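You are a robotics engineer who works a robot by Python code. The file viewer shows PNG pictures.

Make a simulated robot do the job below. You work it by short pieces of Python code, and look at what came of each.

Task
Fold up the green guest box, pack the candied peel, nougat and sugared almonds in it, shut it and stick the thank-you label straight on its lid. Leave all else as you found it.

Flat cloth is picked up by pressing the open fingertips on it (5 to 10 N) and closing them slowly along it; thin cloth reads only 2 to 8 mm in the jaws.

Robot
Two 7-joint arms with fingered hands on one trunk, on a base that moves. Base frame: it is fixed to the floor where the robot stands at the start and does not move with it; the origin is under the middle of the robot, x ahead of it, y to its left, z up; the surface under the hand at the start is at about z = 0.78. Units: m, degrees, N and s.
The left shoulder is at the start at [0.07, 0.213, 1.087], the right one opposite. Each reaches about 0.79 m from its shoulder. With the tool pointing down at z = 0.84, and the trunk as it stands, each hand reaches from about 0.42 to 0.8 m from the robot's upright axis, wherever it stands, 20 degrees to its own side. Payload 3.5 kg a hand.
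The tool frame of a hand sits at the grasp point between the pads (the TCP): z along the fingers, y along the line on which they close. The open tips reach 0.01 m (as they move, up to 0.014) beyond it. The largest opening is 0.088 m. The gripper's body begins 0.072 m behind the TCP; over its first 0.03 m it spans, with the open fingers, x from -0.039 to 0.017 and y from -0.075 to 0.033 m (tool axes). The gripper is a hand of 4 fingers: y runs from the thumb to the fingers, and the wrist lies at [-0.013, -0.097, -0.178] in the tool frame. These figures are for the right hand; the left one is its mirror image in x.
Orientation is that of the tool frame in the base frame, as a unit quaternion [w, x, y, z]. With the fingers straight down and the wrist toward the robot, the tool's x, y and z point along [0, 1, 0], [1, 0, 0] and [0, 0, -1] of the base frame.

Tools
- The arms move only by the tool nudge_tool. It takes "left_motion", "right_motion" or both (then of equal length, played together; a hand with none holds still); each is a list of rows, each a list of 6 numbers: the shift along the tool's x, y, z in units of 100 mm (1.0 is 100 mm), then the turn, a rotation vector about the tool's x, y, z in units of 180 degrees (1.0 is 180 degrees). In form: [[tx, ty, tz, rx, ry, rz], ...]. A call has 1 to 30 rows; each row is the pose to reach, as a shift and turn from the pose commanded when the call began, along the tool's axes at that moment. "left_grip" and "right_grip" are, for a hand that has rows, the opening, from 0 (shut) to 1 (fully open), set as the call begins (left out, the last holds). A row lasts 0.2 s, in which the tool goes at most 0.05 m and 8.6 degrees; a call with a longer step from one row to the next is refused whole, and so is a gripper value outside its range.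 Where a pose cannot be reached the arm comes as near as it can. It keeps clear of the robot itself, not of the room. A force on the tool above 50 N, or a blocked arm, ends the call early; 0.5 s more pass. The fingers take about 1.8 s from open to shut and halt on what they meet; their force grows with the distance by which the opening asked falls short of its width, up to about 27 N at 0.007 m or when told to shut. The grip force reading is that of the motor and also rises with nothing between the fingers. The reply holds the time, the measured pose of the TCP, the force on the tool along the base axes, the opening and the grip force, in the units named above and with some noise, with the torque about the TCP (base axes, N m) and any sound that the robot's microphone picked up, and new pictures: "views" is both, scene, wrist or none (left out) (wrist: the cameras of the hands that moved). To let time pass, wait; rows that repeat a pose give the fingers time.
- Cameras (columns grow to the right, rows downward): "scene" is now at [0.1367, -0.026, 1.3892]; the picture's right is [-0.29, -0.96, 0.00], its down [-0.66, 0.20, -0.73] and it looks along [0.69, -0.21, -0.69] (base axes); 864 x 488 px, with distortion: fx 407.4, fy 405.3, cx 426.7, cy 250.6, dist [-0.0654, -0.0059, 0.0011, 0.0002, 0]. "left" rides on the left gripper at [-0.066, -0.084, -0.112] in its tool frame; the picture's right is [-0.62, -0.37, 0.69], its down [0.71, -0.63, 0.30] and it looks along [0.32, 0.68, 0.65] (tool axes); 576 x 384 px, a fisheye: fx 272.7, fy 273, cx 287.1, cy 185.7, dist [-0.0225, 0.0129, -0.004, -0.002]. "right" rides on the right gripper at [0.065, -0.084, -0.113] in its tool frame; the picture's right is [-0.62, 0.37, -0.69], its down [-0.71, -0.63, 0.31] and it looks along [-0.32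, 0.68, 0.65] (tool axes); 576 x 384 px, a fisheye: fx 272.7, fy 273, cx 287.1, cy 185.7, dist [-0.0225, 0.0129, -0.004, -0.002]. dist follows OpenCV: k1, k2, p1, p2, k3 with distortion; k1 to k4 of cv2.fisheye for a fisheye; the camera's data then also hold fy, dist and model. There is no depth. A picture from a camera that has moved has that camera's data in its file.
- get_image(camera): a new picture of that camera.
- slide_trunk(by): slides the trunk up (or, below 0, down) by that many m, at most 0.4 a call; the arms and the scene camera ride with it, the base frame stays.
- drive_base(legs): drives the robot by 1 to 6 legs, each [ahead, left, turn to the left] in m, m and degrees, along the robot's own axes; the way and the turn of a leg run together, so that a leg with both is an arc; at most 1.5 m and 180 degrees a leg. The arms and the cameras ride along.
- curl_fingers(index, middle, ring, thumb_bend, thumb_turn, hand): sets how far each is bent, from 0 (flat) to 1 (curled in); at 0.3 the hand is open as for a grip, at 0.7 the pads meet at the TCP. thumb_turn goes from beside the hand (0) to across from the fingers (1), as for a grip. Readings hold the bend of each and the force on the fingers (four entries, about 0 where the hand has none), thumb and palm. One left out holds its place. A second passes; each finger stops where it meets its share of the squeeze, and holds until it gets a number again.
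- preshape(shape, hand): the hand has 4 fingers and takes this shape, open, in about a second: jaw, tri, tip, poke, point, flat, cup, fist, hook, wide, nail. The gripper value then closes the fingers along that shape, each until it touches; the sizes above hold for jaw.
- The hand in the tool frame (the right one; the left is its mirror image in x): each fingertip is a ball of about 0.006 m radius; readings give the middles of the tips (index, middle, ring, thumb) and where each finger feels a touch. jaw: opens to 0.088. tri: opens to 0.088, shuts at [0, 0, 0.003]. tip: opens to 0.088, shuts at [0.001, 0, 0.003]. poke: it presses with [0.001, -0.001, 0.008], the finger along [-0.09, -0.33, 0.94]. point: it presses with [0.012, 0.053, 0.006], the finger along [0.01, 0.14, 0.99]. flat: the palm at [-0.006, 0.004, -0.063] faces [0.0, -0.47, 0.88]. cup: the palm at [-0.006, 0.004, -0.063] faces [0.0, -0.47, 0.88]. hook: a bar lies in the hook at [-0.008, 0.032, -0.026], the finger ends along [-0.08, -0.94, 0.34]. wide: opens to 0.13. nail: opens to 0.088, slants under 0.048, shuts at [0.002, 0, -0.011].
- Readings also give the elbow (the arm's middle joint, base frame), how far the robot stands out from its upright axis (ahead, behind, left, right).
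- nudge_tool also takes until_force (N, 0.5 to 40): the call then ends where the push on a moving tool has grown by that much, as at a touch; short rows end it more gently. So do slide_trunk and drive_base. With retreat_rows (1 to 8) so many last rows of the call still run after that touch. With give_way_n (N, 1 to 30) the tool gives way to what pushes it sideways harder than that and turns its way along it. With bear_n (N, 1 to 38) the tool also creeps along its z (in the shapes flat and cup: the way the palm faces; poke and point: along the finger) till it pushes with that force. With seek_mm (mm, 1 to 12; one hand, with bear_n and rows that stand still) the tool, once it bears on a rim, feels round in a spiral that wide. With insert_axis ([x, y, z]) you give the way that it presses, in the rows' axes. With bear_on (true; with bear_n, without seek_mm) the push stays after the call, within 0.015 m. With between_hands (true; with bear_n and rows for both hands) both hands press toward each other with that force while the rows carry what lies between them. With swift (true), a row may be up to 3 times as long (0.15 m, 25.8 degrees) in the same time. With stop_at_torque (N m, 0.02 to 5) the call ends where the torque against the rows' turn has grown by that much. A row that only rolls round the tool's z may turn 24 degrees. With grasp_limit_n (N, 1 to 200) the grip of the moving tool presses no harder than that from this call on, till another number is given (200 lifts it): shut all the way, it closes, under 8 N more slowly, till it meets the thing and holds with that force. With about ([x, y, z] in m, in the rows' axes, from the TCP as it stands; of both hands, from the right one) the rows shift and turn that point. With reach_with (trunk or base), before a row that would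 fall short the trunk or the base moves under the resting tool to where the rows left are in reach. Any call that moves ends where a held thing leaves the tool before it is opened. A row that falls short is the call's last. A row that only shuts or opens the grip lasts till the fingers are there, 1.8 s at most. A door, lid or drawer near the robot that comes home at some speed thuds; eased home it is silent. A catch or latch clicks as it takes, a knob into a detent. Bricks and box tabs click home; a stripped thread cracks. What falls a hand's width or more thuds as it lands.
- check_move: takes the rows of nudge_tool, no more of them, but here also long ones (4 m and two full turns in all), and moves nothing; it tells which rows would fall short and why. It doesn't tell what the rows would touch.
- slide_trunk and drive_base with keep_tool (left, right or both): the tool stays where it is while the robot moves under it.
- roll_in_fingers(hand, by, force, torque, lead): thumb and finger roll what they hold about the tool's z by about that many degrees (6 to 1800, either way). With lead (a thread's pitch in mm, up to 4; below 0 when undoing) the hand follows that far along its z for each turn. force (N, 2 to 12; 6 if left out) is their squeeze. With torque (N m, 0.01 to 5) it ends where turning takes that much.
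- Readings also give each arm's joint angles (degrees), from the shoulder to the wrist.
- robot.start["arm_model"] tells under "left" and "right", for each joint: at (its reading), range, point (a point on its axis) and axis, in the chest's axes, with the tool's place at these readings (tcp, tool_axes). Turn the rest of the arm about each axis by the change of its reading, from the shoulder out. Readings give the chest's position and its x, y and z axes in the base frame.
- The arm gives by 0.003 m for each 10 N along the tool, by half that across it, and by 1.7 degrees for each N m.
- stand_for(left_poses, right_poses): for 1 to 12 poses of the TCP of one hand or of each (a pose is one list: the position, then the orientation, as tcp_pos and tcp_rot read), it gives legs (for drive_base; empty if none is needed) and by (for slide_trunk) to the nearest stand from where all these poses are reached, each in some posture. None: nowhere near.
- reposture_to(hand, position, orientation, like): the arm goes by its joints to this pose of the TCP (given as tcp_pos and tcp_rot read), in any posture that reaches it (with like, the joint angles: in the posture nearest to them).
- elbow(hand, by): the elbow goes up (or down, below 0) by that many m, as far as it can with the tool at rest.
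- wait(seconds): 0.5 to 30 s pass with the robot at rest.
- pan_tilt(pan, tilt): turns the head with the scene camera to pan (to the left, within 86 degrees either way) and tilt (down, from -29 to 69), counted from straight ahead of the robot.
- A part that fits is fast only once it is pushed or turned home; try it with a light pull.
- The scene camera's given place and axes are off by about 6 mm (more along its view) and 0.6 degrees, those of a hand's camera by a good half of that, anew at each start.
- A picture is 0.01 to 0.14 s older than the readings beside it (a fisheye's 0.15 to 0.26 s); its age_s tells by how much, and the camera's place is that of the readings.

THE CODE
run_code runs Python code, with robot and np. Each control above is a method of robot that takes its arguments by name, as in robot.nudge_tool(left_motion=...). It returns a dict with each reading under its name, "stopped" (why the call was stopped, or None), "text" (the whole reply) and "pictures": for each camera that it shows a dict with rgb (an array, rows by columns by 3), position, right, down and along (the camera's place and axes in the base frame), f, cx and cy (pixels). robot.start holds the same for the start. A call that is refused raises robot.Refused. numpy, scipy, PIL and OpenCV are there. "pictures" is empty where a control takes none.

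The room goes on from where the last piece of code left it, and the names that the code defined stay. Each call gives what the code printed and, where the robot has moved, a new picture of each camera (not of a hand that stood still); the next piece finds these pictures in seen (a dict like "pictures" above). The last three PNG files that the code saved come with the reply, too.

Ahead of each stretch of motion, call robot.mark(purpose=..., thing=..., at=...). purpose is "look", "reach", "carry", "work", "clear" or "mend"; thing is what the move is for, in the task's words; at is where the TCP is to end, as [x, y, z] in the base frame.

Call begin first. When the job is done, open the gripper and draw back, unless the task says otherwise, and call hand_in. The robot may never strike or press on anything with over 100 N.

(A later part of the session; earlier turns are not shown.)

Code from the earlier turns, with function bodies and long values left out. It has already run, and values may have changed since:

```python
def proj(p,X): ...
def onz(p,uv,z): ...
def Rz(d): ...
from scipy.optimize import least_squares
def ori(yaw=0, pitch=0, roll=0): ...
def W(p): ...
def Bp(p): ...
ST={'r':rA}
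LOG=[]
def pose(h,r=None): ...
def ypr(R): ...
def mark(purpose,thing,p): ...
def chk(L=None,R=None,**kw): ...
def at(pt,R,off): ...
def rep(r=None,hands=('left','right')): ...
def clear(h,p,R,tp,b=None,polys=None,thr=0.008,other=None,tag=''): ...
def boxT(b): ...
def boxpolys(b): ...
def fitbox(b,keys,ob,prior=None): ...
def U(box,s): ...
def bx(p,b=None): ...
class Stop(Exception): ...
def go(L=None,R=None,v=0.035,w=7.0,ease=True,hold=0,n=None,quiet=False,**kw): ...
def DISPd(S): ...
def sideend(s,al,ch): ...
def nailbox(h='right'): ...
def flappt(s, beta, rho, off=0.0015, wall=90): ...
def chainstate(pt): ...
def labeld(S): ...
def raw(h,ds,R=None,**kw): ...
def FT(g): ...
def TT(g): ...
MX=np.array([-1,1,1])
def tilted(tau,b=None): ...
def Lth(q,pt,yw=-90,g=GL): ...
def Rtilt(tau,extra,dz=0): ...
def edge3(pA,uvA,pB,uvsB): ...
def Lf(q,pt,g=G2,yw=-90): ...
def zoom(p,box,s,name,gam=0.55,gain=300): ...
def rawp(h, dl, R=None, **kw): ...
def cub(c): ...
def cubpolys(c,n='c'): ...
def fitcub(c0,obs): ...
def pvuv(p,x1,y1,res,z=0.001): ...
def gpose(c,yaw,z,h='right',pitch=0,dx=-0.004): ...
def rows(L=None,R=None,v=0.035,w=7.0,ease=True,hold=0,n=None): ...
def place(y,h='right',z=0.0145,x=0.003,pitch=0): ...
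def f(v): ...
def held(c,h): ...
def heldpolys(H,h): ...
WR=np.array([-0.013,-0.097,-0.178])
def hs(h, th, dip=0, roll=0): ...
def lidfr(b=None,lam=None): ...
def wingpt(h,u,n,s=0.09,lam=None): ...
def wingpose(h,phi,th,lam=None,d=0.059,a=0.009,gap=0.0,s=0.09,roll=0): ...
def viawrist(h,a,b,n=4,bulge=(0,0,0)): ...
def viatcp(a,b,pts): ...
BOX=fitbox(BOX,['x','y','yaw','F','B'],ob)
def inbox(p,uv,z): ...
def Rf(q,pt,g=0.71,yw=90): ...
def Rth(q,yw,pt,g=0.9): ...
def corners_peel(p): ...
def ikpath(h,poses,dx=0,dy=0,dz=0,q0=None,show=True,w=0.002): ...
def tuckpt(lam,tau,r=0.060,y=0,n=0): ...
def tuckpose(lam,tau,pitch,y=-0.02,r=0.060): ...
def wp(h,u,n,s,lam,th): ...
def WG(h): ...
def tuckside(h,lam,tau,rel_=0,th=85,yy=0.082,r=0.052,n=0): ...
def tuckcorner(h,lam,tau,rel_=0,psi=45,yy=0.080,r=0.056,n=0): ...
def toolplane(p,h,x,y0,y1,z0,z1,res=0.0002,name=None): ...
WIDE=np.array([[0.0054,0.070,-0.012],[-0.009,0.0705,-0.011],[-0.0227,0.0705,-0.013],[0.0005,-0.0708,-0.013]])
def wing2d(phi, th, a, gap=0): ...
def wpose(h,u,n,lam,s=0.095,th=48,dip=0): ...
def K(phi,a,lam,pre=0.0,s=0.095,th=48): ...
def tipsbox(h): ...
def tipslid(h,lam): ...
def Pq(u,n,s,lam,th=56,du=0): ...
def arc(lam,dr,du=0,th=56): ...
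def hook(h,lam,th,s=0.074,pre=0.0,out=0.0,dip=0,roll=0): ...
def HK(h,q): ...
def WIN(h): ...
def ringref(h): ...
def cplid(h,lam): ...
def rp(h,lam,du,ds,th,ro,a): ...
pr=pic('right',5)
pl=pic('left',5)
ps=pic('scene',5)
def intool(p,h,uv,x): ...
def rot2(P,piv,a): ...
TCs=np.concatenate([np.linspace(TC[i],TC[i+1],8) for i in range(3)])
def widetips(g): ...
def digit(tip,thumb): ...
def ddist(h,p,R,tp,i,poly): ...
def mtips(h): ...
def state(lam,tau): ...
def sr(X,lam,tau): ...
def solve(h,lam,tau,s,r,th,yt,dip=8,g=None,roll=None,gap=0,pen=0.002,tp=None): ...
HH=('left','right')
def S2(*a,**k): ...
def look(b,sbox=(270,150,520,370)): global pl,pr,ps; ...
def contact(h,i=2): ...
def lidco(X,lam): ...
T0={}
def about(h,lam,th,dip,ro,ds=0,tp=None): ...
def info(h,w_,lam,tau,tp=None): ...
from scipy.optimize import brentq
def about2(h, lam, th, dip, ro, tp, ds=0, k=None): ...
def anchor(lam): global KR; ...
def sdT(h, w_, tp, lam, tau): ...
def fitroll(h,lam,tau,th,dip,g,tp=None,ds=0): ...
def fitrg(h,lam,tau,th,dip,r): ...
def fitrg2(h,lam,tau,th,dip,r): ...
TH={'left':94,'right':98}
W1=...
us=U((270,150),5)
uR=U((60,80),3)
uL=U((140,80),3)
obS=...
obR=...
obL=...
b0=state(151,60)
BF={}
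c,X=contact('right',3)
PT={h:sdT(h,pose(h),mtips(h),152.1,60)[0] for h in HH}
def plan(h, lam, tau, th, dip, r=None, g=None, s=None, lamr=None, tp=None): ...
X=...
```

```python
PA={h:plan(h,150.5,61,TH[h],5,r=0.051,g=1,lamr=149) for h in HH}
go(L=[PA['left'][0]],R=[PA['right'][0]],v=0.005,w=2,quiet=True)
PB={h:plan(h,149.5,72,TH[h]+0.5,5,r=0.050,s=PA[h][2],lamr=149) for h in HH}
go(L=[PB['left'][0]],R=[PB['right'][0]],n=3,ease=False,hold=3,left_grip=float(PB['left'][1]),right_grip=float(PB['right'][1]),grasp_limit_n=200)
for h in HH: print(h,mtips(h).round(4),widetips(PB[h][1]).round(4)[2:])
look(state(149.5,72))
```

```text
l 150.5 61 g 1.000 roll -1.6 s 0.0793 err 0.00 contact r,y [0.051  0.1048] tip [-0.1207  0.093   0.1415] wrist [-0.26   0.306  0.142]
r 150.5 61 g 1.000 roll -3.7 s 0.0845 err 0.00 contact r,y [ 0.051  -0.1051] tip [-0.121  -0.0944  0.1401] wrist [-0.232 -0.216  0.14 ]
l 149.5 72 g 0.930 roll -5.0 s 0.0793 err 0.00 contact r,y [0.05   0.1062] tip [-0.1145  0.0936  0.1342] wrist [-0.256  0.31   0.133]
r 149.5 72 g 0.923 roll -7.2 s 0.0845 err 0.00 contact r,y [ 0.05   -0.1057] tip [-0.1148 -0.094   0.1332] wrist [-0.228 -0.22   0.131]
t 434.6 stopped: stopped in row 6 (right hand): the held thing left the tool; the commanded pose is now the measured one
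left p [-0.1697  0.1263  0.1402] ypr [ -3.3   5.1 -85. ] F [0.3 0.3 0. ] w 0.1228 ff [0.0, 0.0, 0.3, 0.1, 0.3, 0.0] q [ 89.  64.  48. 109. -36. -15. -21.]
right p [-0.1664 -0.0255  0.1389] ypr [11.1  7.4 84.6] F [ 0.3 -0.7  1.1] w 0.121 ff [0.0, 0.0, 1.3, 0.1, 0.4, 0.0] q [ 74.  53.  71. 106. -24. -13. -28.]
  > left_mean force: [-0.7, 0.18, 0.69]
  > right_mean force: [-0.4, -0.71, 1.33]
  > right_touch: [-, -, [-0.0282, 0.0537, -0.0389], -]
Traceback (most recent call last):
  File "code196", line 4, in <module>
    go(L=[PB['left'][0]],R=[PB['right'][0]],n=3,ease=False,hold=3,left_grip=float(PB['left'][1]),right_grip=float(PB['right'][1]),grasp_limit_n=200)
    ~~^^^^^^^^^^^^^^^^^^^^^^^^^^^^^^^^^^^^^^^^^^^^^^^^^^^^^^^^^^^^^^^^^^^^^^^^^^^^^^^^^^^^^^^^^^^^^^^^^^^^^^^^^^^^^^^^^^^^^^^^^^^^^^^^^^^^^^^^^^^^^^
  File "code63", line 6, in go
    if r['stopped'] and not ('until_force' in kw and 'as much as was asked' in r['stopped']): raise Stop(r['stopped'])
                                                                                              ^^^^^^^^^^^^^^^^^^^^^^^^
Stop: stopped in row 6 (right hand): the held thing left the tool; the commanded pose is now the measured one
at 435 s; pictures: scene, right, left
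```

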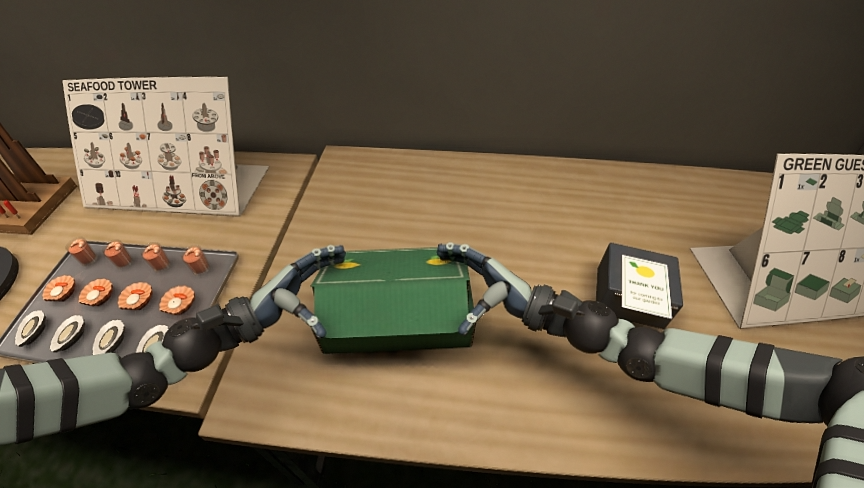

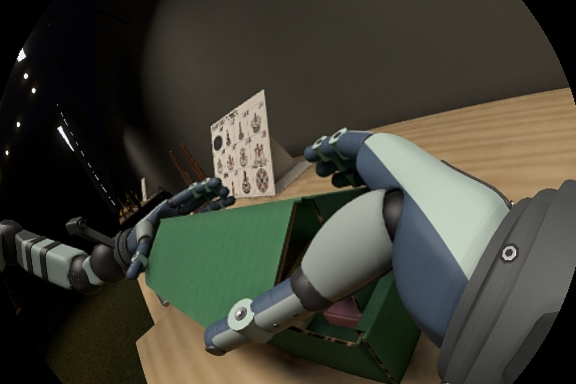

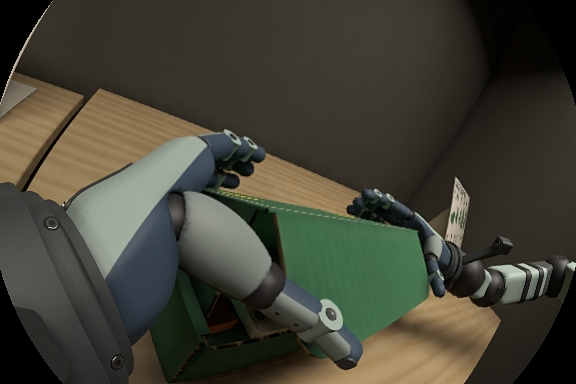

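```python
for h in HH: print(h,mtips(h).round(4),widetips(PB[h][1]).round(4)[2:],ST['r'][h+'_bend'],ST['r'][h+'_gripper_force'],PB[h][0][0],ypr(PB[h][0][1]).round(1))
rep(LOG[-2] if LOG[-1] is not LOG[-2] else None)
look(state(149.5,70))
```

```text
left [[ 0.0053  0.066  -0.0082]
 [-0.0081  0.0672 -0.0083]
 [-0.0232  0.0674 -0.0099]
 [ 0.0009 -0.0679 -0.0093]] [[-0.0227  0.0662 -0.01  ]
 [ 0.     -0.0662 -0.0095]] [0.18, 0.19, 0.16, 0.0, 1.0] 0.1 [-0.1695  0.1268  0.1391] [ -3.1   5.  -85. ]
right [[ 0.0049  0.0651 -0.0074]
 [-0.0087  0.0661 -0.0065]
 [-0.0233  0.0668 -0.0102]
 [ 0.0002 -0.0672 -0.0089]] [[-0.0227  0.0658 -0.0097]
 [ 0.     -0.0658 -0.0092]] [0.19, 0.19, 0.16, 0.0, 1.0] 0.1 [-0.1668 -0.0262  0.1406] [10.9  7.2 85. ]
t 432.9 stopped: None
left p [-0.1698  0.1251  0.142 ] ypr [ -2.3   1.9 -84.9] F [-1.1  0.5  0. ] w 0.1295 ff [0.0, 0.1, 0.1, 0.1, 0.1, 0.0] q [ 91.  65.  48. 111. -33. -13. -19.]
right p [-0.1672 -0.0242  0.1456] ypr [10.2  3.8 85.2] F [ 1.4 -0.1 -0.7] w 0.1293 ff [0.1, 0.0, 0.0, 0.1, 0.3, 0.0] q [ 75.  53.  72. 108. -22. -10. -24.]
at 435 s; pictures: s.png, r.png, l.png
```

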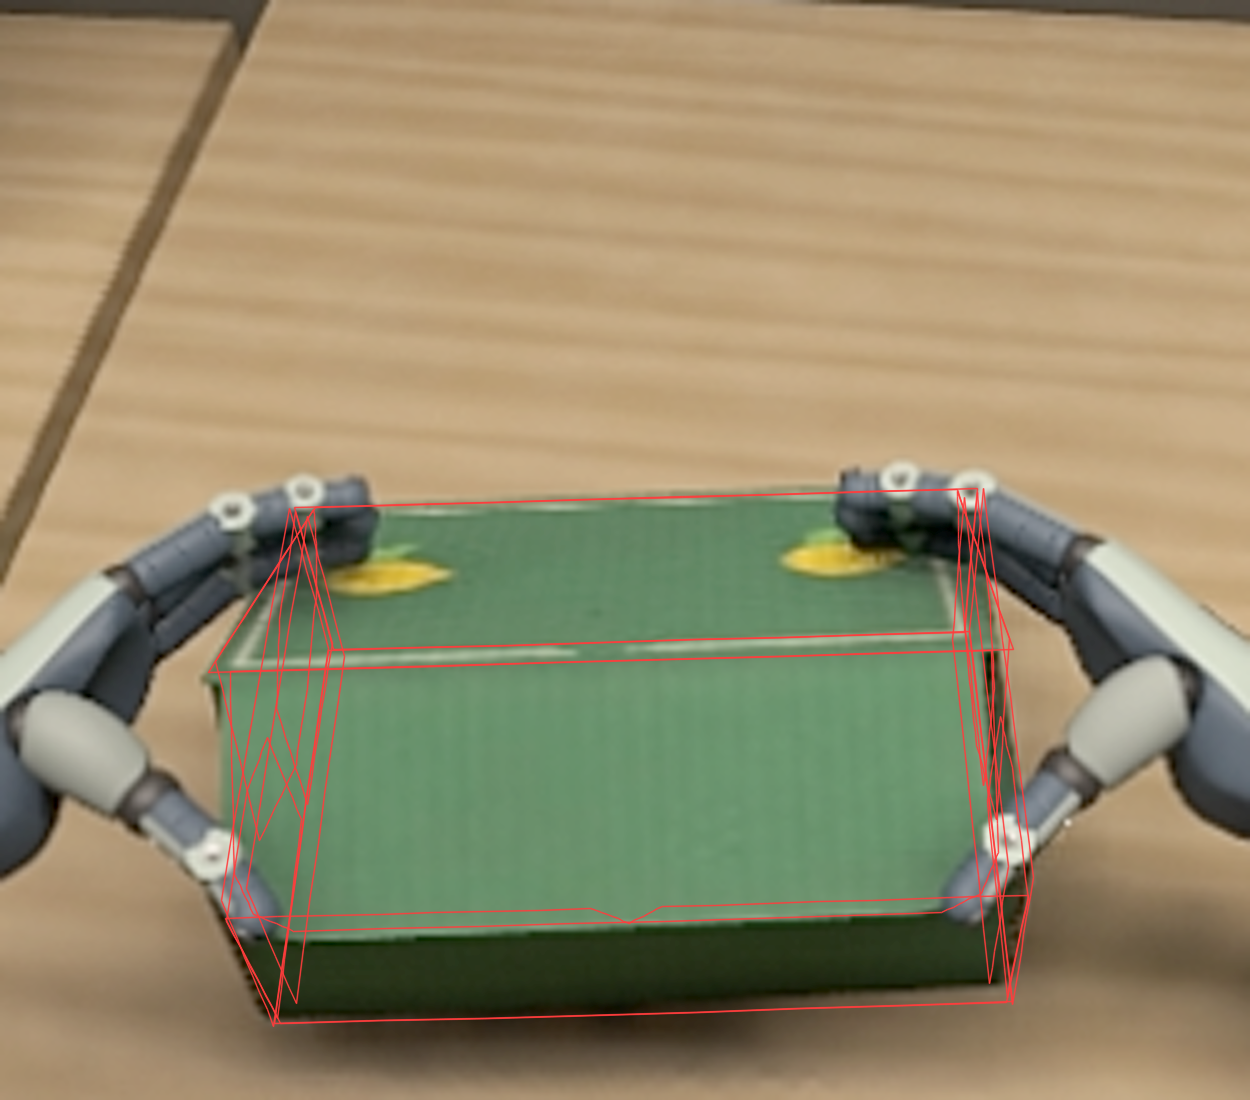

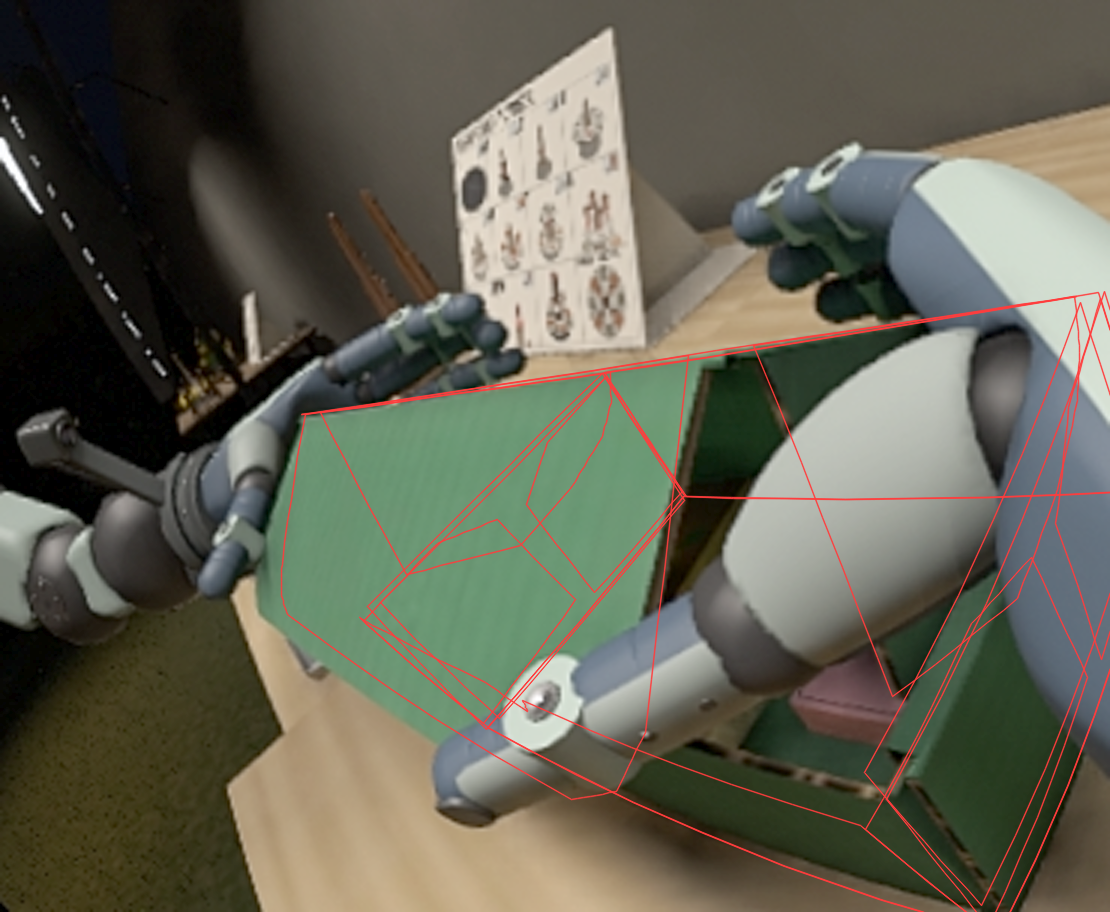

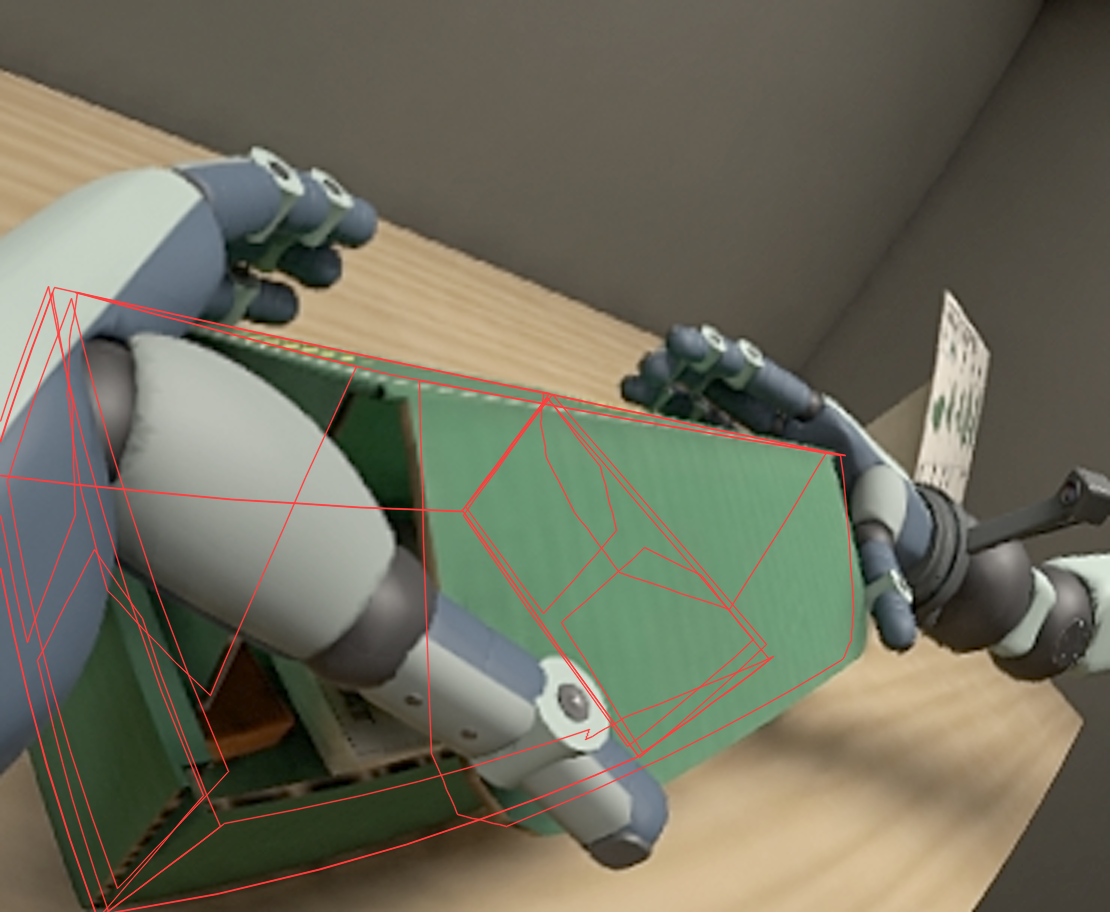

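```python
obS=[(ps,'lid',(0.306,0.111),us(204,678)),(ps,'lid',(0.306,-0.111),us(998,648)),(ps,'base',(-0.078,0.121),us(270,1024)),(ps,'base',(-0.078,-0.121),us(1001,981))]
obR=[(pr,'lid',(0.306,-0.111),uR(726,358)),(pr,'tuck',(0.306,-0.105),uR(706,370)),(pr,'F',(-0.156,-0.118),uR(885,797)),(pr,'lid',(0.306,0.111),uR(303,416)),(pr,'tuck',(0.373,0.1),uR(258,608)),(pr,'base',(-0.078,-0.121),uR(1012,912))]
obL=[(pl,'lid',(0.306,0.111),uL(380,388)),(pl,'tuck',(0.306,0.105),uL(405,398)),(pl,'F',(-0.156,0.118),uL(207,811)),(pl,'lid',(0.306,-0.111),uL(840,457)),(pl,'tuck',(0.373,-0.1),uL(866,652)),(pl,'tuck',(0.373,0.1),uL(522,828)),(pl,'base',(-0.078,0.121),uL(85,908))]
b0=state(152,60)
BF['S']=fitbox(b0,['x','y','yaw','lid'],obS);b0['yaw']=BF['S']['yaw']
for nm,ob in (('right',obR),('left',obL)): BF[nm]=fitbox(b0,['x','y','z','lid','tuck','F'],ob)
zoom(pr,(170,250,340,384),6,'r.png',gam=0.6,gain=300);zoom(pl,(230,250,400,384),6,'l.png',gam=0.6,gain=300)
```

```text
{'x': -0.1125, 'y': 0.0541, 'yaw': 3.0693, 'lid': 62.266} res [0.8 0.7 1.4 1.1]
{'x': -0.1156, 'y': 0.0507, 'z': 0.0017, 'lid': 62.4119, 'tuck': 60.1218, 'F': 85.7683} res [3.1 1.7 2.4 3.6 1.9 3. ]
{'x': -0.114, 'y': 0.0525, 'z': 0.0004, 'lid': 61.6729, 'tuck': 56.7267, 'F': 86.0421} res [1.7 1.1 3.5 3.1 7.9 1.2 3. ]
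at 435 s; pictures: r.png, l.png
```

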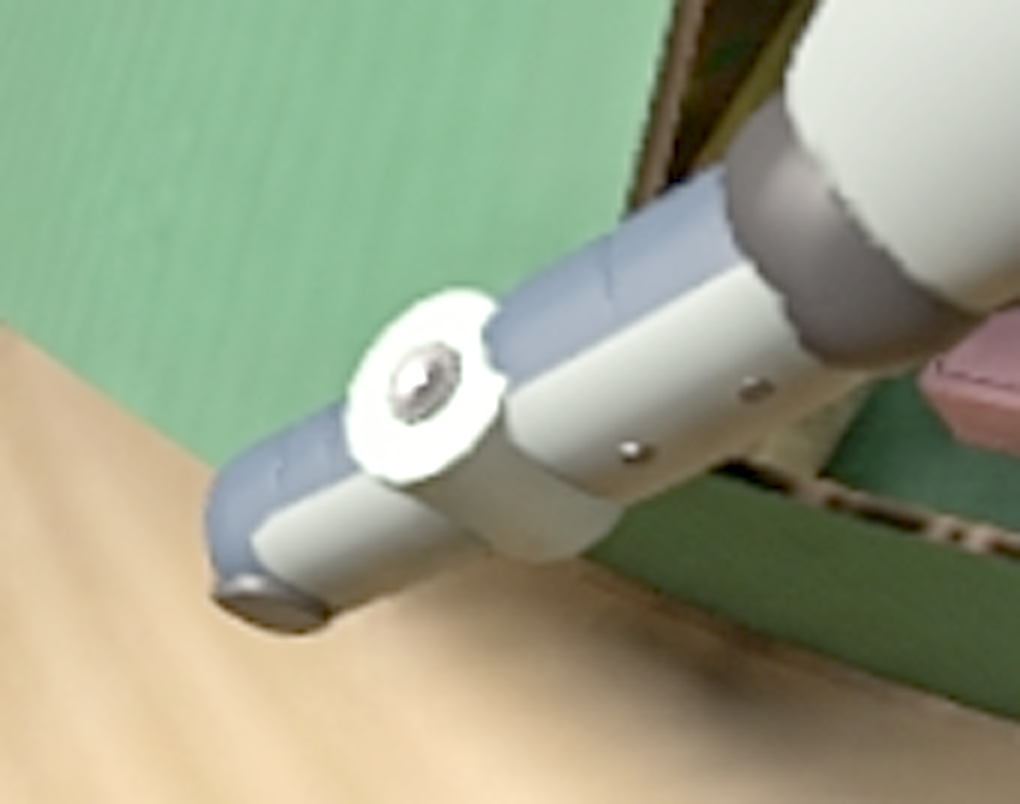

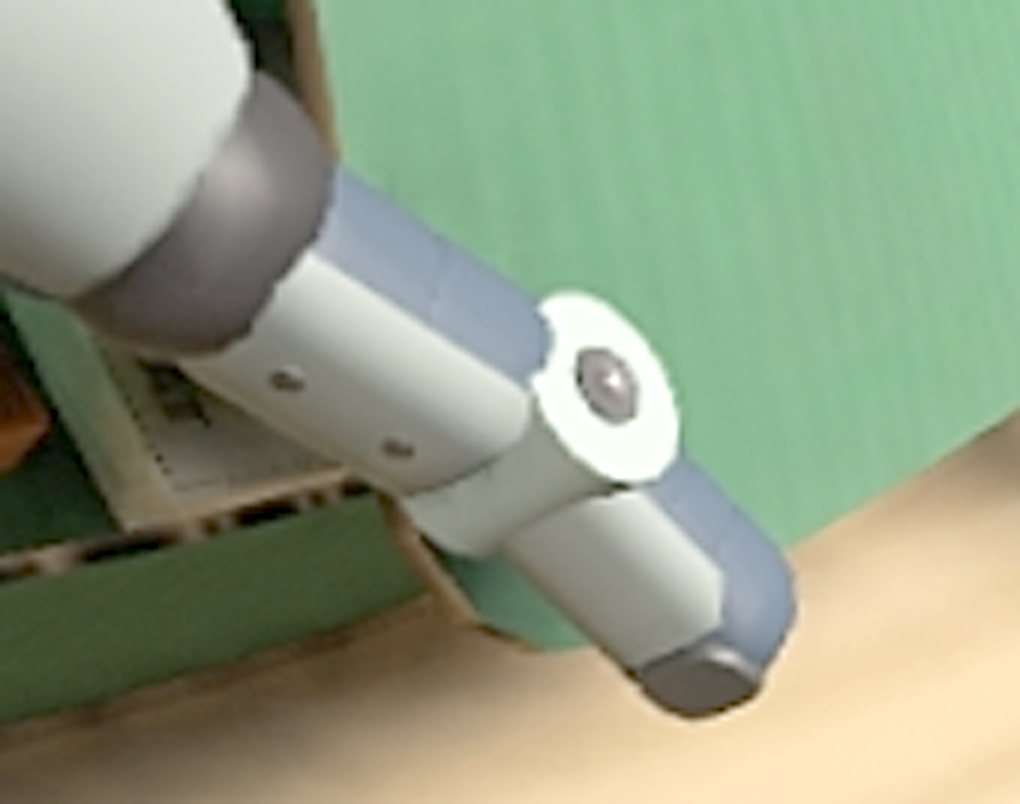

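```python
BOX.update(x=-0.1140,y=0.0525,yaw=3.0,F=85.5);Y=Rz(BOX['yaw'])
anchor(151.3)
PT={h:sdT(h,pose(h),mtips(h),151.3,58)[0] for h in HH};print(PT)
RI={h:sr(pose(h)[0]+pose(h)[1]@(digit(mtips(h)[3],True)[7,:3]*(MX if h=='left' else 1)),151.3,58)[1] for h in HH};print(RI)
for h in HH: print(h,sdT(h,pose(h),mtips(h),151.3,58)[1:])
def heading(h):
    z=Y.T@pose(h)[1][:,2];return np.degrees(np.arctan2(z[1]*(1 if h=='right' else -1),z[0]))
TH={h:heading(h) for h in HH};print(TH)
def step(lam,tau,dr,dth,lamr,hold=0):
    P={h:plan(h,lam,tau,TH[h]+dth,5,r=RI[h]+dr,s=T0[h][0],lamr=lamr) for h in HH}
    try: go(L=[P['left'][0]],R=[P['right'][0]],n=2,ease=False,hold=hold,left_grip=float(P['left'][1]),right_grip=float(P['right'][1]))
    except Stop as e: print('STOP',e)
    return P
P=step(151,66,-0.001,0,151.3);P=step(150.5,74,-0.002,0,151.3);P=step(150,82,-0.003,0.5,151.3,hold=2)
for h in HH: print(h,mtips(h)[2:].round(4),widetips(P[h][1]).round(4)[2:])
look(state(150.5,78))
```

```text
left 21 [ 0.0813 -0.0061 -0.0029] -0.0043
right 23 [ 0.0859 -0.0049 -0.0027] -0.006
{'left': np.float64(0.0018833643538902333), 'right': np.float64(-0.00016588060292235286)}
{'left': np.float64(0.05012760221935611), 'right': np.float64(0.05466658327207491)}
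left (np.float64(0.050127602219356124), np.float64(0.10539894857641338), array([-0.1182,  0.0931,  0.1359]))
right (np.float64(0.05466658327207492), np.float64(-0.10519024729111545), array([-0.1213, -0.0933,  0.1313]))
{'left': np.float64(95.82837982290619), 'right': np.float64(97.4063132587627)}
l 151 66 g 0.907 roll -7.4 s 0.0813 err 0.00 contact r,y [0.0491 0.1058] tip [-0.1137  0.0932  0.1301] wrist [-0.254  0.311  0.128]
r 151 66 g 0.888 roll -10.5 s 0.0859 err 0.00 contact r,y [ 0.0537 -0.1059] tip [-0.1161 -0.0935  0.125 ] wrist [-0.224 -0.221  0.121]
t 435.5 stopped: None
left p [-0.1669  0.1276  0.1381] ypr [ -3.3   7.2 -84.8] F [1.7 1.3 0.8] w 0.1123 ff [0.0, 0.0, 1.6, 0.1, 0.0, 0.0] q [ 88.  63.  48. 108. -39. -16. -22.]
right p [-0.1653 -0.029   0.1361] ypr [11.6 10.3 84.5] F [-0.7  0.2  1.5] w 0.1108 ff [0.1, 0.1, 0.4, 0.0, 0.9, 0.1] q [ 72.  52.  71. 104. -27. -15. -30.]
  > left_touch: [-, -, [0.0287, 0.0515, -0.0359], -]
  > right_touch: [-, -, [-0.0287, 0.0535, -0.0366], [-0.0058, -0.038, -0.0192]]
l 150.5 74 g 0.850 roll -9.9 s 0.0813 err 0.00 contact r,y [0.0481 0.1058] tip [-0.1085  0.0924  0.1256] wrist [-0.252  0.314  0.122]
r 150.5 74 g 0.825 roll -13.4 s 0.0859 err 0.00 contact r,y [ 0.0527 -0.1056] tip [-0.1102 -0.0924  0.1203] wrist [-0.221 -0.223  0.114]
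t 437.4 stopped: stopped in row 2 (left hand): the held thing left the tool; the commanded pose is now the measured one
left p [-0.168   0.1302  0.1371] ypr [ -3.6   9.9 -85.1] F [0.2 1.  0. ] w 0.1113 ff [0.0, 0.1, 0.6, 0.1, 0.1, 0.0] q [ 86.  62.  49. 106. -42. -18. -24.]
right p [-0.1643 -0.0288  0.1337] ypr [11.6 13.4 85.1] F [-1.1  0.8  0.4] w 0.1009 ff [0.0, 0.0, 0.6, 0.1, 0.9, 0.1] q [ 71.  51.  71. 102. -30. -17. -32.]
  > left_touch: [-, -, [0.0284, 0.0504, -0.0347], -]
  > right_touch: [-, -, [-0.0276, 0.05, -0.0366], [-0.0039, -0.0418, -0.0191]]
STOP stopped in row 2 (left hand): the held thing left the tool; the commanded pose is now the measured one
l 150 82 g 0.785 roll -12.5 s 0.0813 err 0.00 contact r,y [0.0471 0.1066] tip [-0.1023  0.0926  0.1216] wrist [-0.247  0.318  0.116]
r 150 82 g 0.754 roll -16.5 s 0.0859 err 0.00 contact r,y [ 0.0517 -0.1062] tip [-0.1034 -0.0923  0.1162] wrist [-0.215 -0.226  0.107]
t 438.6 stopped: stopped in row 4 (right hand): the held thing left the tool; the commanded pose is now the measured one
left p [-0.1668  0.1327  0.1353] ypr [ -4.8  12.1 -84.9] F [-2.6  0.6  1.8] w 0.0692 ff [0.0, 0.3, 1.3, 0.1, 3.9, 0.0] q [ 84.  62.  49. 103. -44. -20. -25.]
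right p [-0.1612 -0.0314  0.1317] ypr [12.4 15.9 84.8] F [ 1.4 -0.4  0.5] w 0.098 ff [0.1, 0.0, 1.0, 0.0, 0.0, 0.0] q [ 70.  50.  71. 100. -32. -20. -33.]
  > left_mean force: [-0.93, 1.1, 1.83]
  > left_touch: [-, [0.0132, 0.0386, 0.0035], [0.0273, 0.0497, -0.032], [0.0014, -0.0189, 0.003]]
  > right_mean force: [-0.33, 0.13, 0.05]
  > right_touch: [-, -, [-0.0277, 0.047, -0.0341], -]
STOP stopped in row 4 (right hand): the held thing left the tool; the commanded pose is now the measured one
left [[-0.0225  0.0574 -0.0043]
 [ 0.0027 -0.0218  0.0041]] [[-0.0227  0.0568 -0.0036]
 [ 0.     -0.0568 -0.0031]]
right [[-0.023   0.0567 -0.0025]
 [ 0.0001 -0.0555 -0.0023]] [[-0.0227  0.0548 -0.0025]
 [ 0.     -0.0548 -0.002 ]]
at 439 s; pictures: scene, right, left, s.png, r.png, l.png
```

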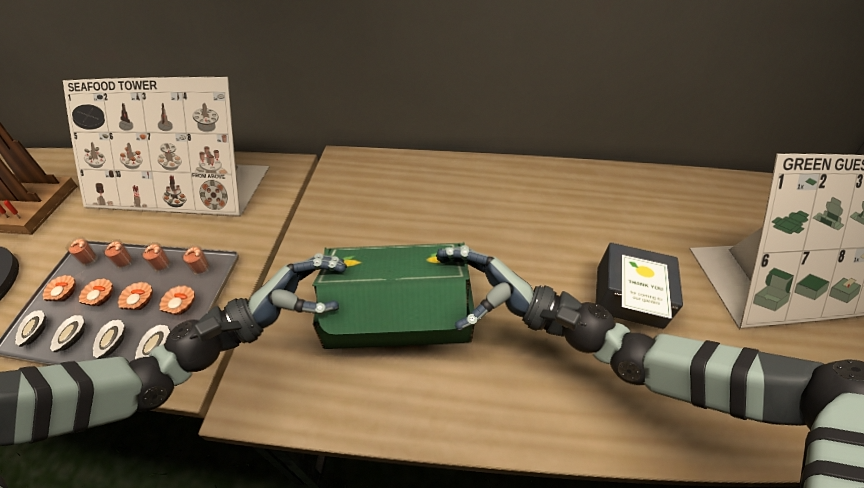

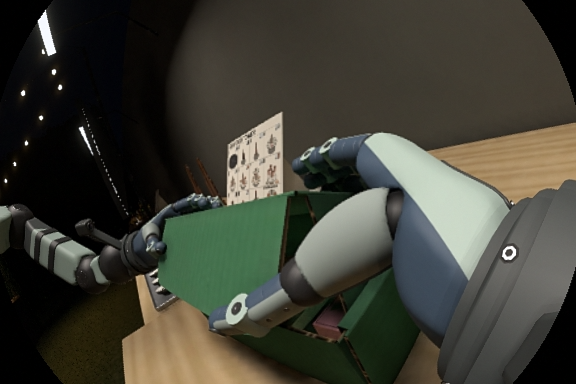

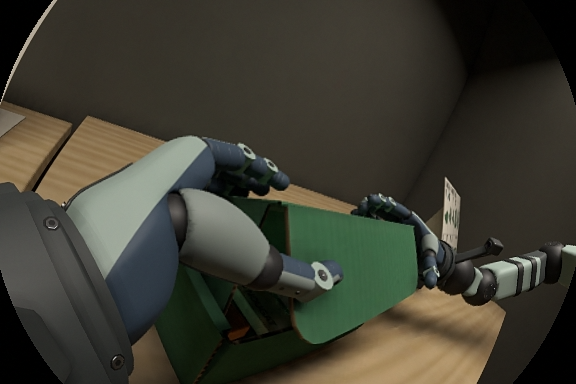

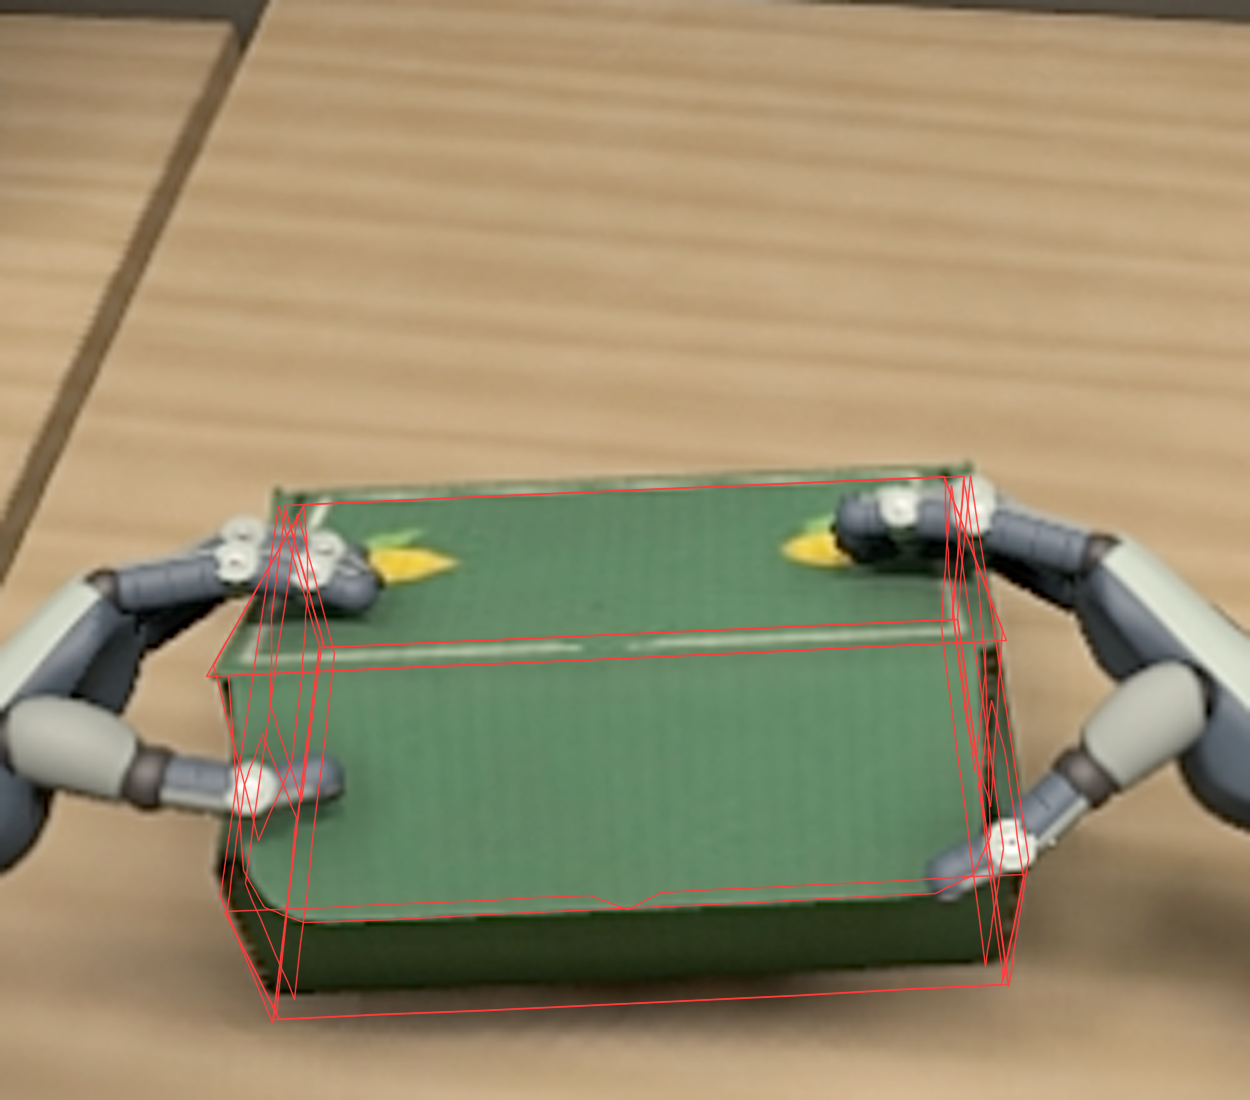

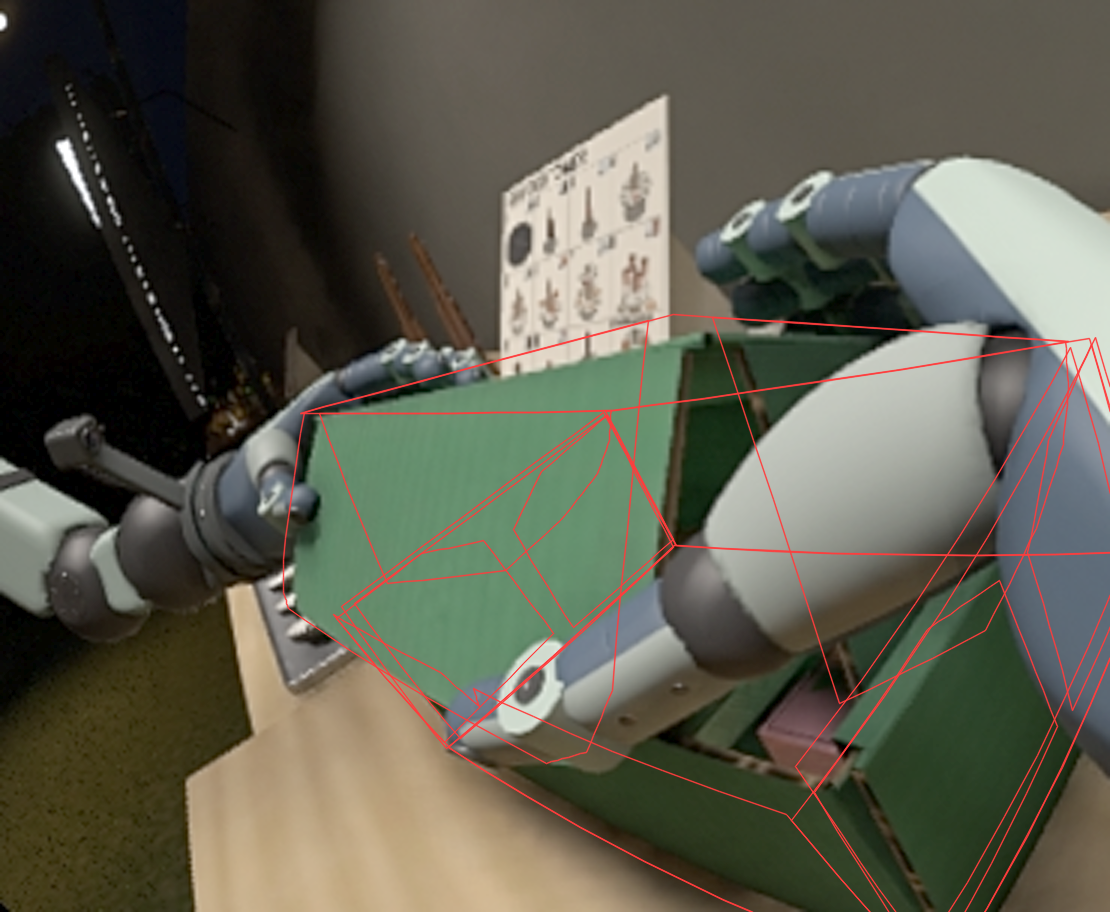

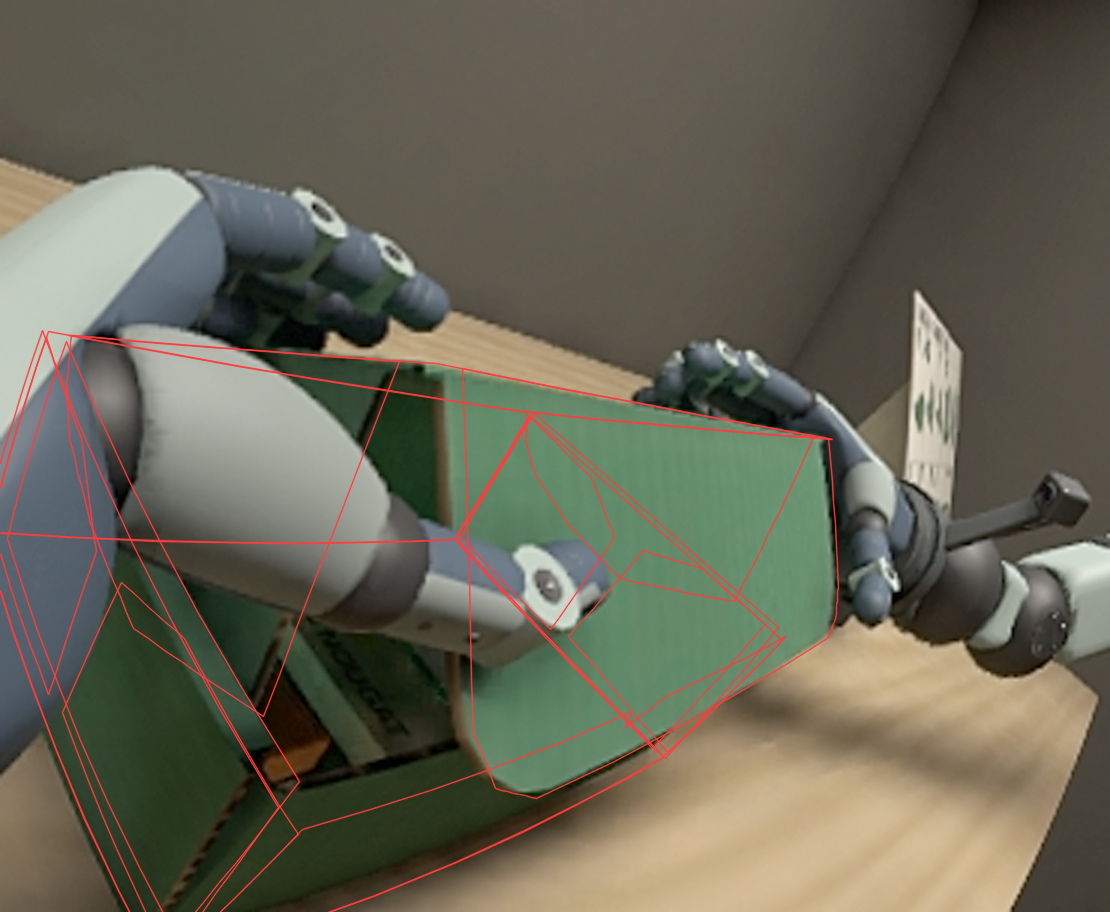

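```python
obS=[(ps,'lid',(0.306,0.111),us(211,677)),(ps,'lid',(0.306,-0.111),us(998,646)),(ps,'base',(-0.078,0.121),us(275,995)),(ps,'base',(-0.078,-0.121),us(1003,961))]
b4=fitbox(state(154,68),['x','y','yaw','lid'],obS)
zl=W([0,0,-0.031])[2]
print('card',[Bp(onz(ps,np.array(q,float),zl)[0]).round(3) for q in ((240,215),(83,207),(268,167))])
print('tray',[Bp(onz(ps,np.array(q,float),zl+0.015)[0]).round(3) for q in ((238,251),(176,382))],'glass base',Bp(onz(ps,np.array((199,270.)),zl+0.003)[0]).round(3))
gb=onz(ps,np.array((199,270.)),zl+0.003)[0]
for hgt in (0.04,0.06,0.08): print(hgt,proj(ps,gb+[0,0,hgt]).round())
BOX.update(x=b4['x']-0.001,y=b4['y']-0.001,yaw=b4['yaw']);Y=Rz(BOX['yaw'])
def anch(th,dip,yt,z=0.05,gap=0.0): return at(bx([0.080+0.0063+gap,yt,z]),hs('left',th,dip),WIDE[1]*MX)
for th,dip,yt in ((112,15,0.10),(120,20,0.095),(125,25,0.09)):
    a=anch(th,dip,yt);clear('left',*a,WIDE,state(148,57),thr=0.02,tag=str(th));ikpath('left',[a]);print('   wrist',(a[0]+a[1]@(WR*MX)).round(3))
```

```text
{'x': -0.1044, 'y': 0.0537, 'yaw': 2.7886, 'lid': 64.9021} res [0.3 0.2 1.1 0.3]
card [array([ 0.171,  0.434, -0.031]), array([ 0.21 ,  0.859, -0.031]), array([ 0.355,  0.417, -0.031])]
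tray [array([ 0.045,  0.393, -0.016]), array([-0.243,  0.411, -0.016])] glass base [ 0.004  0.468 -0.028]
0.04 [[191. 257.]]
0.06 [[186. 251.]]
0.08 [[182. 244.]]
112 left idxT-B -1, idx-sL 1, midT-B 1, idx-B 2, idx-eBL 2, idxT-eBL 3, rngT-B 3, idxT-sL 5, idxT-iL 5
l [-0.095  0.168  0.056] [ 75  45  60  60 -33 -50  -9] err 0.0 0.0 elbow [-0.37  0.4   0.24] sw 0.53
   wrist [-0.129  0.365  0.089]
120 left idxT-B -1, midT-B 1, idx-B 3, idx-eBL 3, idx-sL 4, rngT-B 5, idx-lid 6, idxT-lid 7, idx-iL 7
l [-0.093  0.172  0.055] [ 75  40  62  51 -27 -62 -15] err 0.0 0.0 elbow [-0.36  0.39  0.24] sw 0.55
   wrist [-0.1    0.369  0.103]
125 left idxT-B -2, midT-B 1, idx-B 3, idx-eBL 3, idx-sL 3, idx-lid 5, rngT-B 6, idxT-lid 6, idx-wL 7
l [-0.091  0.173  0.054] [ 78  37  60  46 -24 -67 -19] err 0.0 0.0 elbow [-0.34  0.37  0.24] sw 0.559
   wrist [-0.084  0.366  0.117]
at 439 s; pictures: none, as the robot has not moved
```

```python
def lt(q,th,dip,ro): return at(bx(q),hs('left',th,dip,ro),WIDE[1]*MX)
pL,RL=pose('left');pR,RR=pose('right')
print('mid tip if open',(Y.T@(pL+RL@(WIDE[1]*MX)-bx([0,0,0]))).round(3))
AN=anch(116,18,0.097,0.055,gap=0.008)
wl=[(pL+Y@np.array([0,0.004,0.004]),RL),lt([0.028,0.100,0.150],104,8,-8),lt([0.060,0.106,0.132],113,12,-3),lt([0.096,0.104,0.105],116,16,0),lt([0.099,0.099,0.075],116,18,0),AN]
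GT=0.68;TP=widetips(GT)
def rth(q,pt=25,yw=8): return at(bx(q),Y@ori(yw,pt),TP[3])
PP=rth([-0.105,0.075,0.215])
w1=(pR+Y@np.array([0,-0.006,0.004]),RR);w2=(pR+Y@np.array([0,-0.042,0.022]),RR)
wr=[w1,w2]+viatcp(w2,PP,[(-0.16,-0.06,0.215),(-0.162,0.0,0.245),(-0.165,0.07,0.245)])
print(PP[0])
for lam in (150,138):
    print('lam',lam)
    for i,w_ in enumerate(wl): clear('left',*w_,WIDE,state(lam,57),thr=0.008,tag=str(i))
    for i,w_ in enumerate(wr): clear('right',*w_,widetips(0.85 if i<2 else GT),state(lam,57),thr=0.012,tag=str(i))
chk(L=wl,R=wr,v=0.03,w=7.5)
ikpath('right',wr+[rth([-0.085,0.085,0.10])])
```

```text
mid tip if open [0.014 0.085 0.142]
[-0.1696  0.1309  0.2366]
lam 150
0 left rngT-lid 6, rngT-wL 7, rng-lid 7, rng-wL 7
1 left 
2 left 
3 left 
4 left 
5 left idxT-B 7
0 right rngT-lid -0, rng-lid -0, rng-wR -0, thbT-tuck 1, rngT-wR 6, midT-lid 8, mid-lid 12, mid-wR 12
1 right 
2 right 
3 right 
4 right 
5 right 
lam 138
0 left rngT-lid -8, rngT-wL -5, midT-lid -2, rng-wL -0, rng-lid 0, mid-wL 1, mid-lid 1, midT-wL 1, idx-lid 4
1 left rngT-lid 2, rngT-wL 5
2 left 
3 left 
4 left 
5 left idxT-B 7
0 right mid-lid -9, midT-lid -8, rng-wR -8, mid-wR -7, idx-lid -5, idxT-lid -5, idx-wR -4, rngT-lid -0, rng-lid -0
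1 right rngT-wR 2, rngT-lid 2, midT-wR 3, midT-lid 3, idxT-lid 10, idxT-wR 10
2 right 
3 right 
4 right 
5 right 
every row is in reach
r [-0.161 -0.037  0.136] [ 70  51  71  99 -31 -21 -32] err 0.0 0.0 elbow [-0.39 -0.42  0.23] sw 0.422
r [-0.159 -0.073  0.154] [ 73  56  72 100 -30 -25 -29] err 0.0 0.0 elbow [-0.41 -0.44  0.25] sw 0.418
r [-0.16  -0.06   0.215] [ 93  63  73 118  -4  -2 -36] err 0.0 0.0 elbow [-0.43 -0.46  0.31] sw 0.353
r [-0.162  0.     0.245] [110  49  76 125  21  24 -25] err 0.0 0.0 elbow [-0.38 -0.42  0.38] sw 0.32
r [-0.165  0.07   0.245] [124  19  76 119  52  34   3] err 0.0 0.0 elbow [-0.34 -0.28  0.47] sw 0.339
r [-0.17   0.131  0.237] [131 -12  76 100  74  25  15] err 0.0 0.0 elbow [-0.37 -0.12  0.49] sw 0.397
r [-0.15   0.142  0.122] [117 -20  62  93  67  37  17] err 0.0 0.0 elbow [-0.34 -0.09  0.42] sw 0.422
at 439 s; pictures: scene
```

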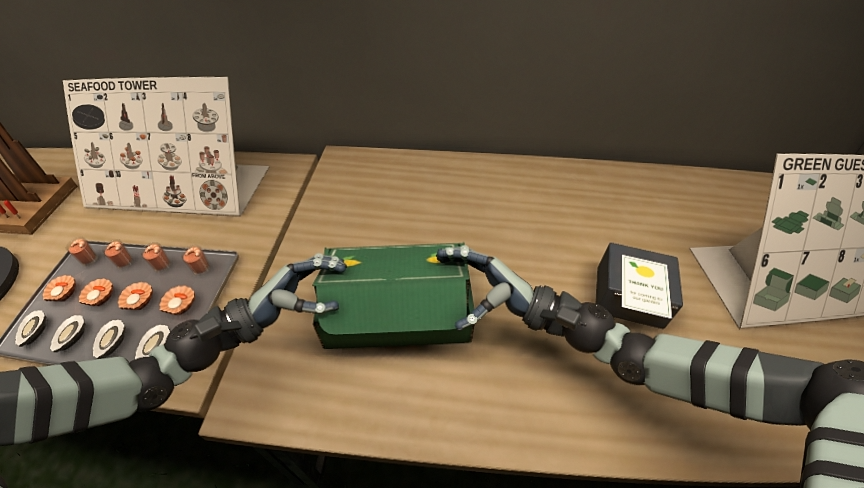

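```python
TP=mtips('right');TP[2,1]=TP[1,1];print(TP)
def rth(q,pt=27,yw=20): return at(bx(q),Y@ori(yw,pt),TP[3])
PP=rth([-0.105,0.07,0.215])
wr=[w1,w2]+viatcp(w2,PP,[(-0.16,-0.06,0.215),(-0.162,0.0,0.245),(-0.162,0.07,0.248)])
mark('mend','tuck flap of the green guest box',PP[0])
try:
    go(L=wl[:2],R=wr[:2],n=7,left_grip=1.0,quiet=True)
except Stop as e: print('STOP',e)
rep()
```

```text
[[ 0.0046  0.0536 -0.0013]
 [-0.0091  0.0553  0.001 ]
 [-0.023   0.0553 -0.0025]
 [ 0.0001 -0.0555 -0.0023]]
t 440.5 stopped: None
left p [-0.1549  0.1584  0.1447] ypr [-12.2   7.5 -81.9] F [-0.4  0.3  0. ] w 0.1295 ff [0.0, 0.0, 0.0, 0.1, 0.0, 0.1] q [ 91.  62.  48.  96. -36. -32. -16.]
right p [-0.1586 -0.0739  0.1536] ypr [12.3 15.6 84.9] F [ 0.2 -0.5  0. ] w 0.0987 ff [0.1, 0.0, 0.1, 0.0, 0.0, 0.0] q [ 74.  57.  71. 101. -30. -24. -30.]
at 441 s; pictures: scene, right, left
```

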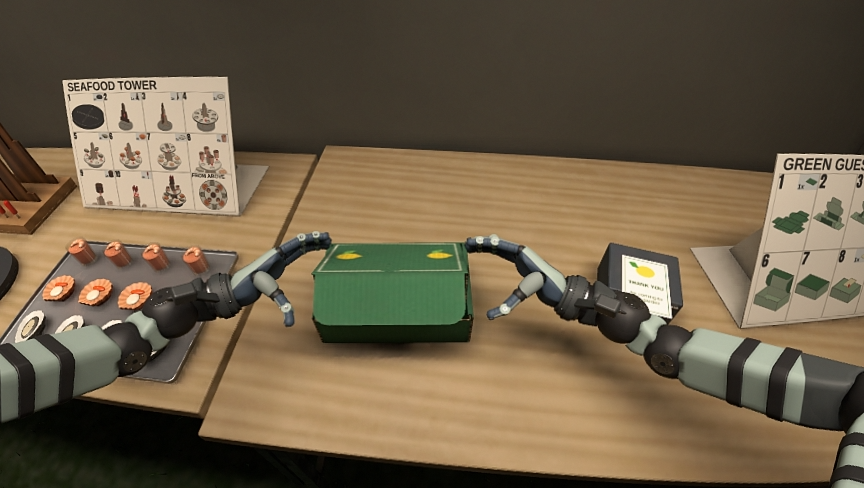

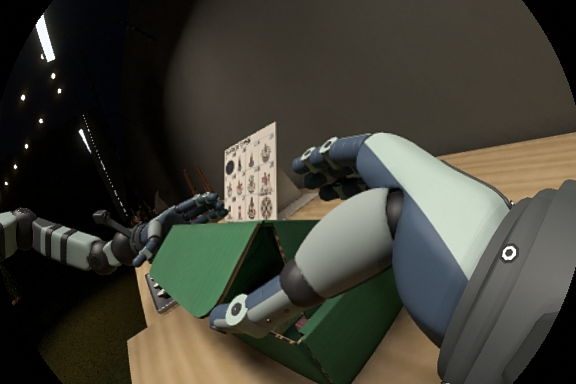

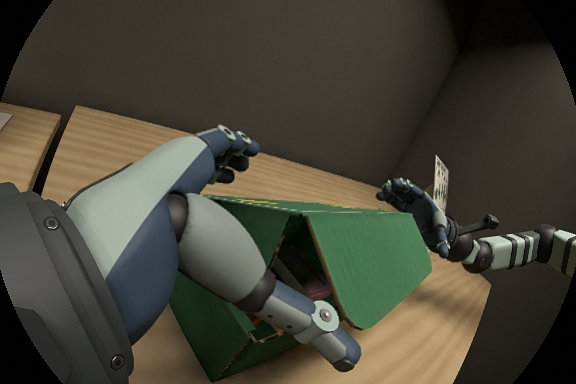

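```python
look(state(151,55))
```

```text
at 441 s; pictures: s.png, r.png, l.png
```

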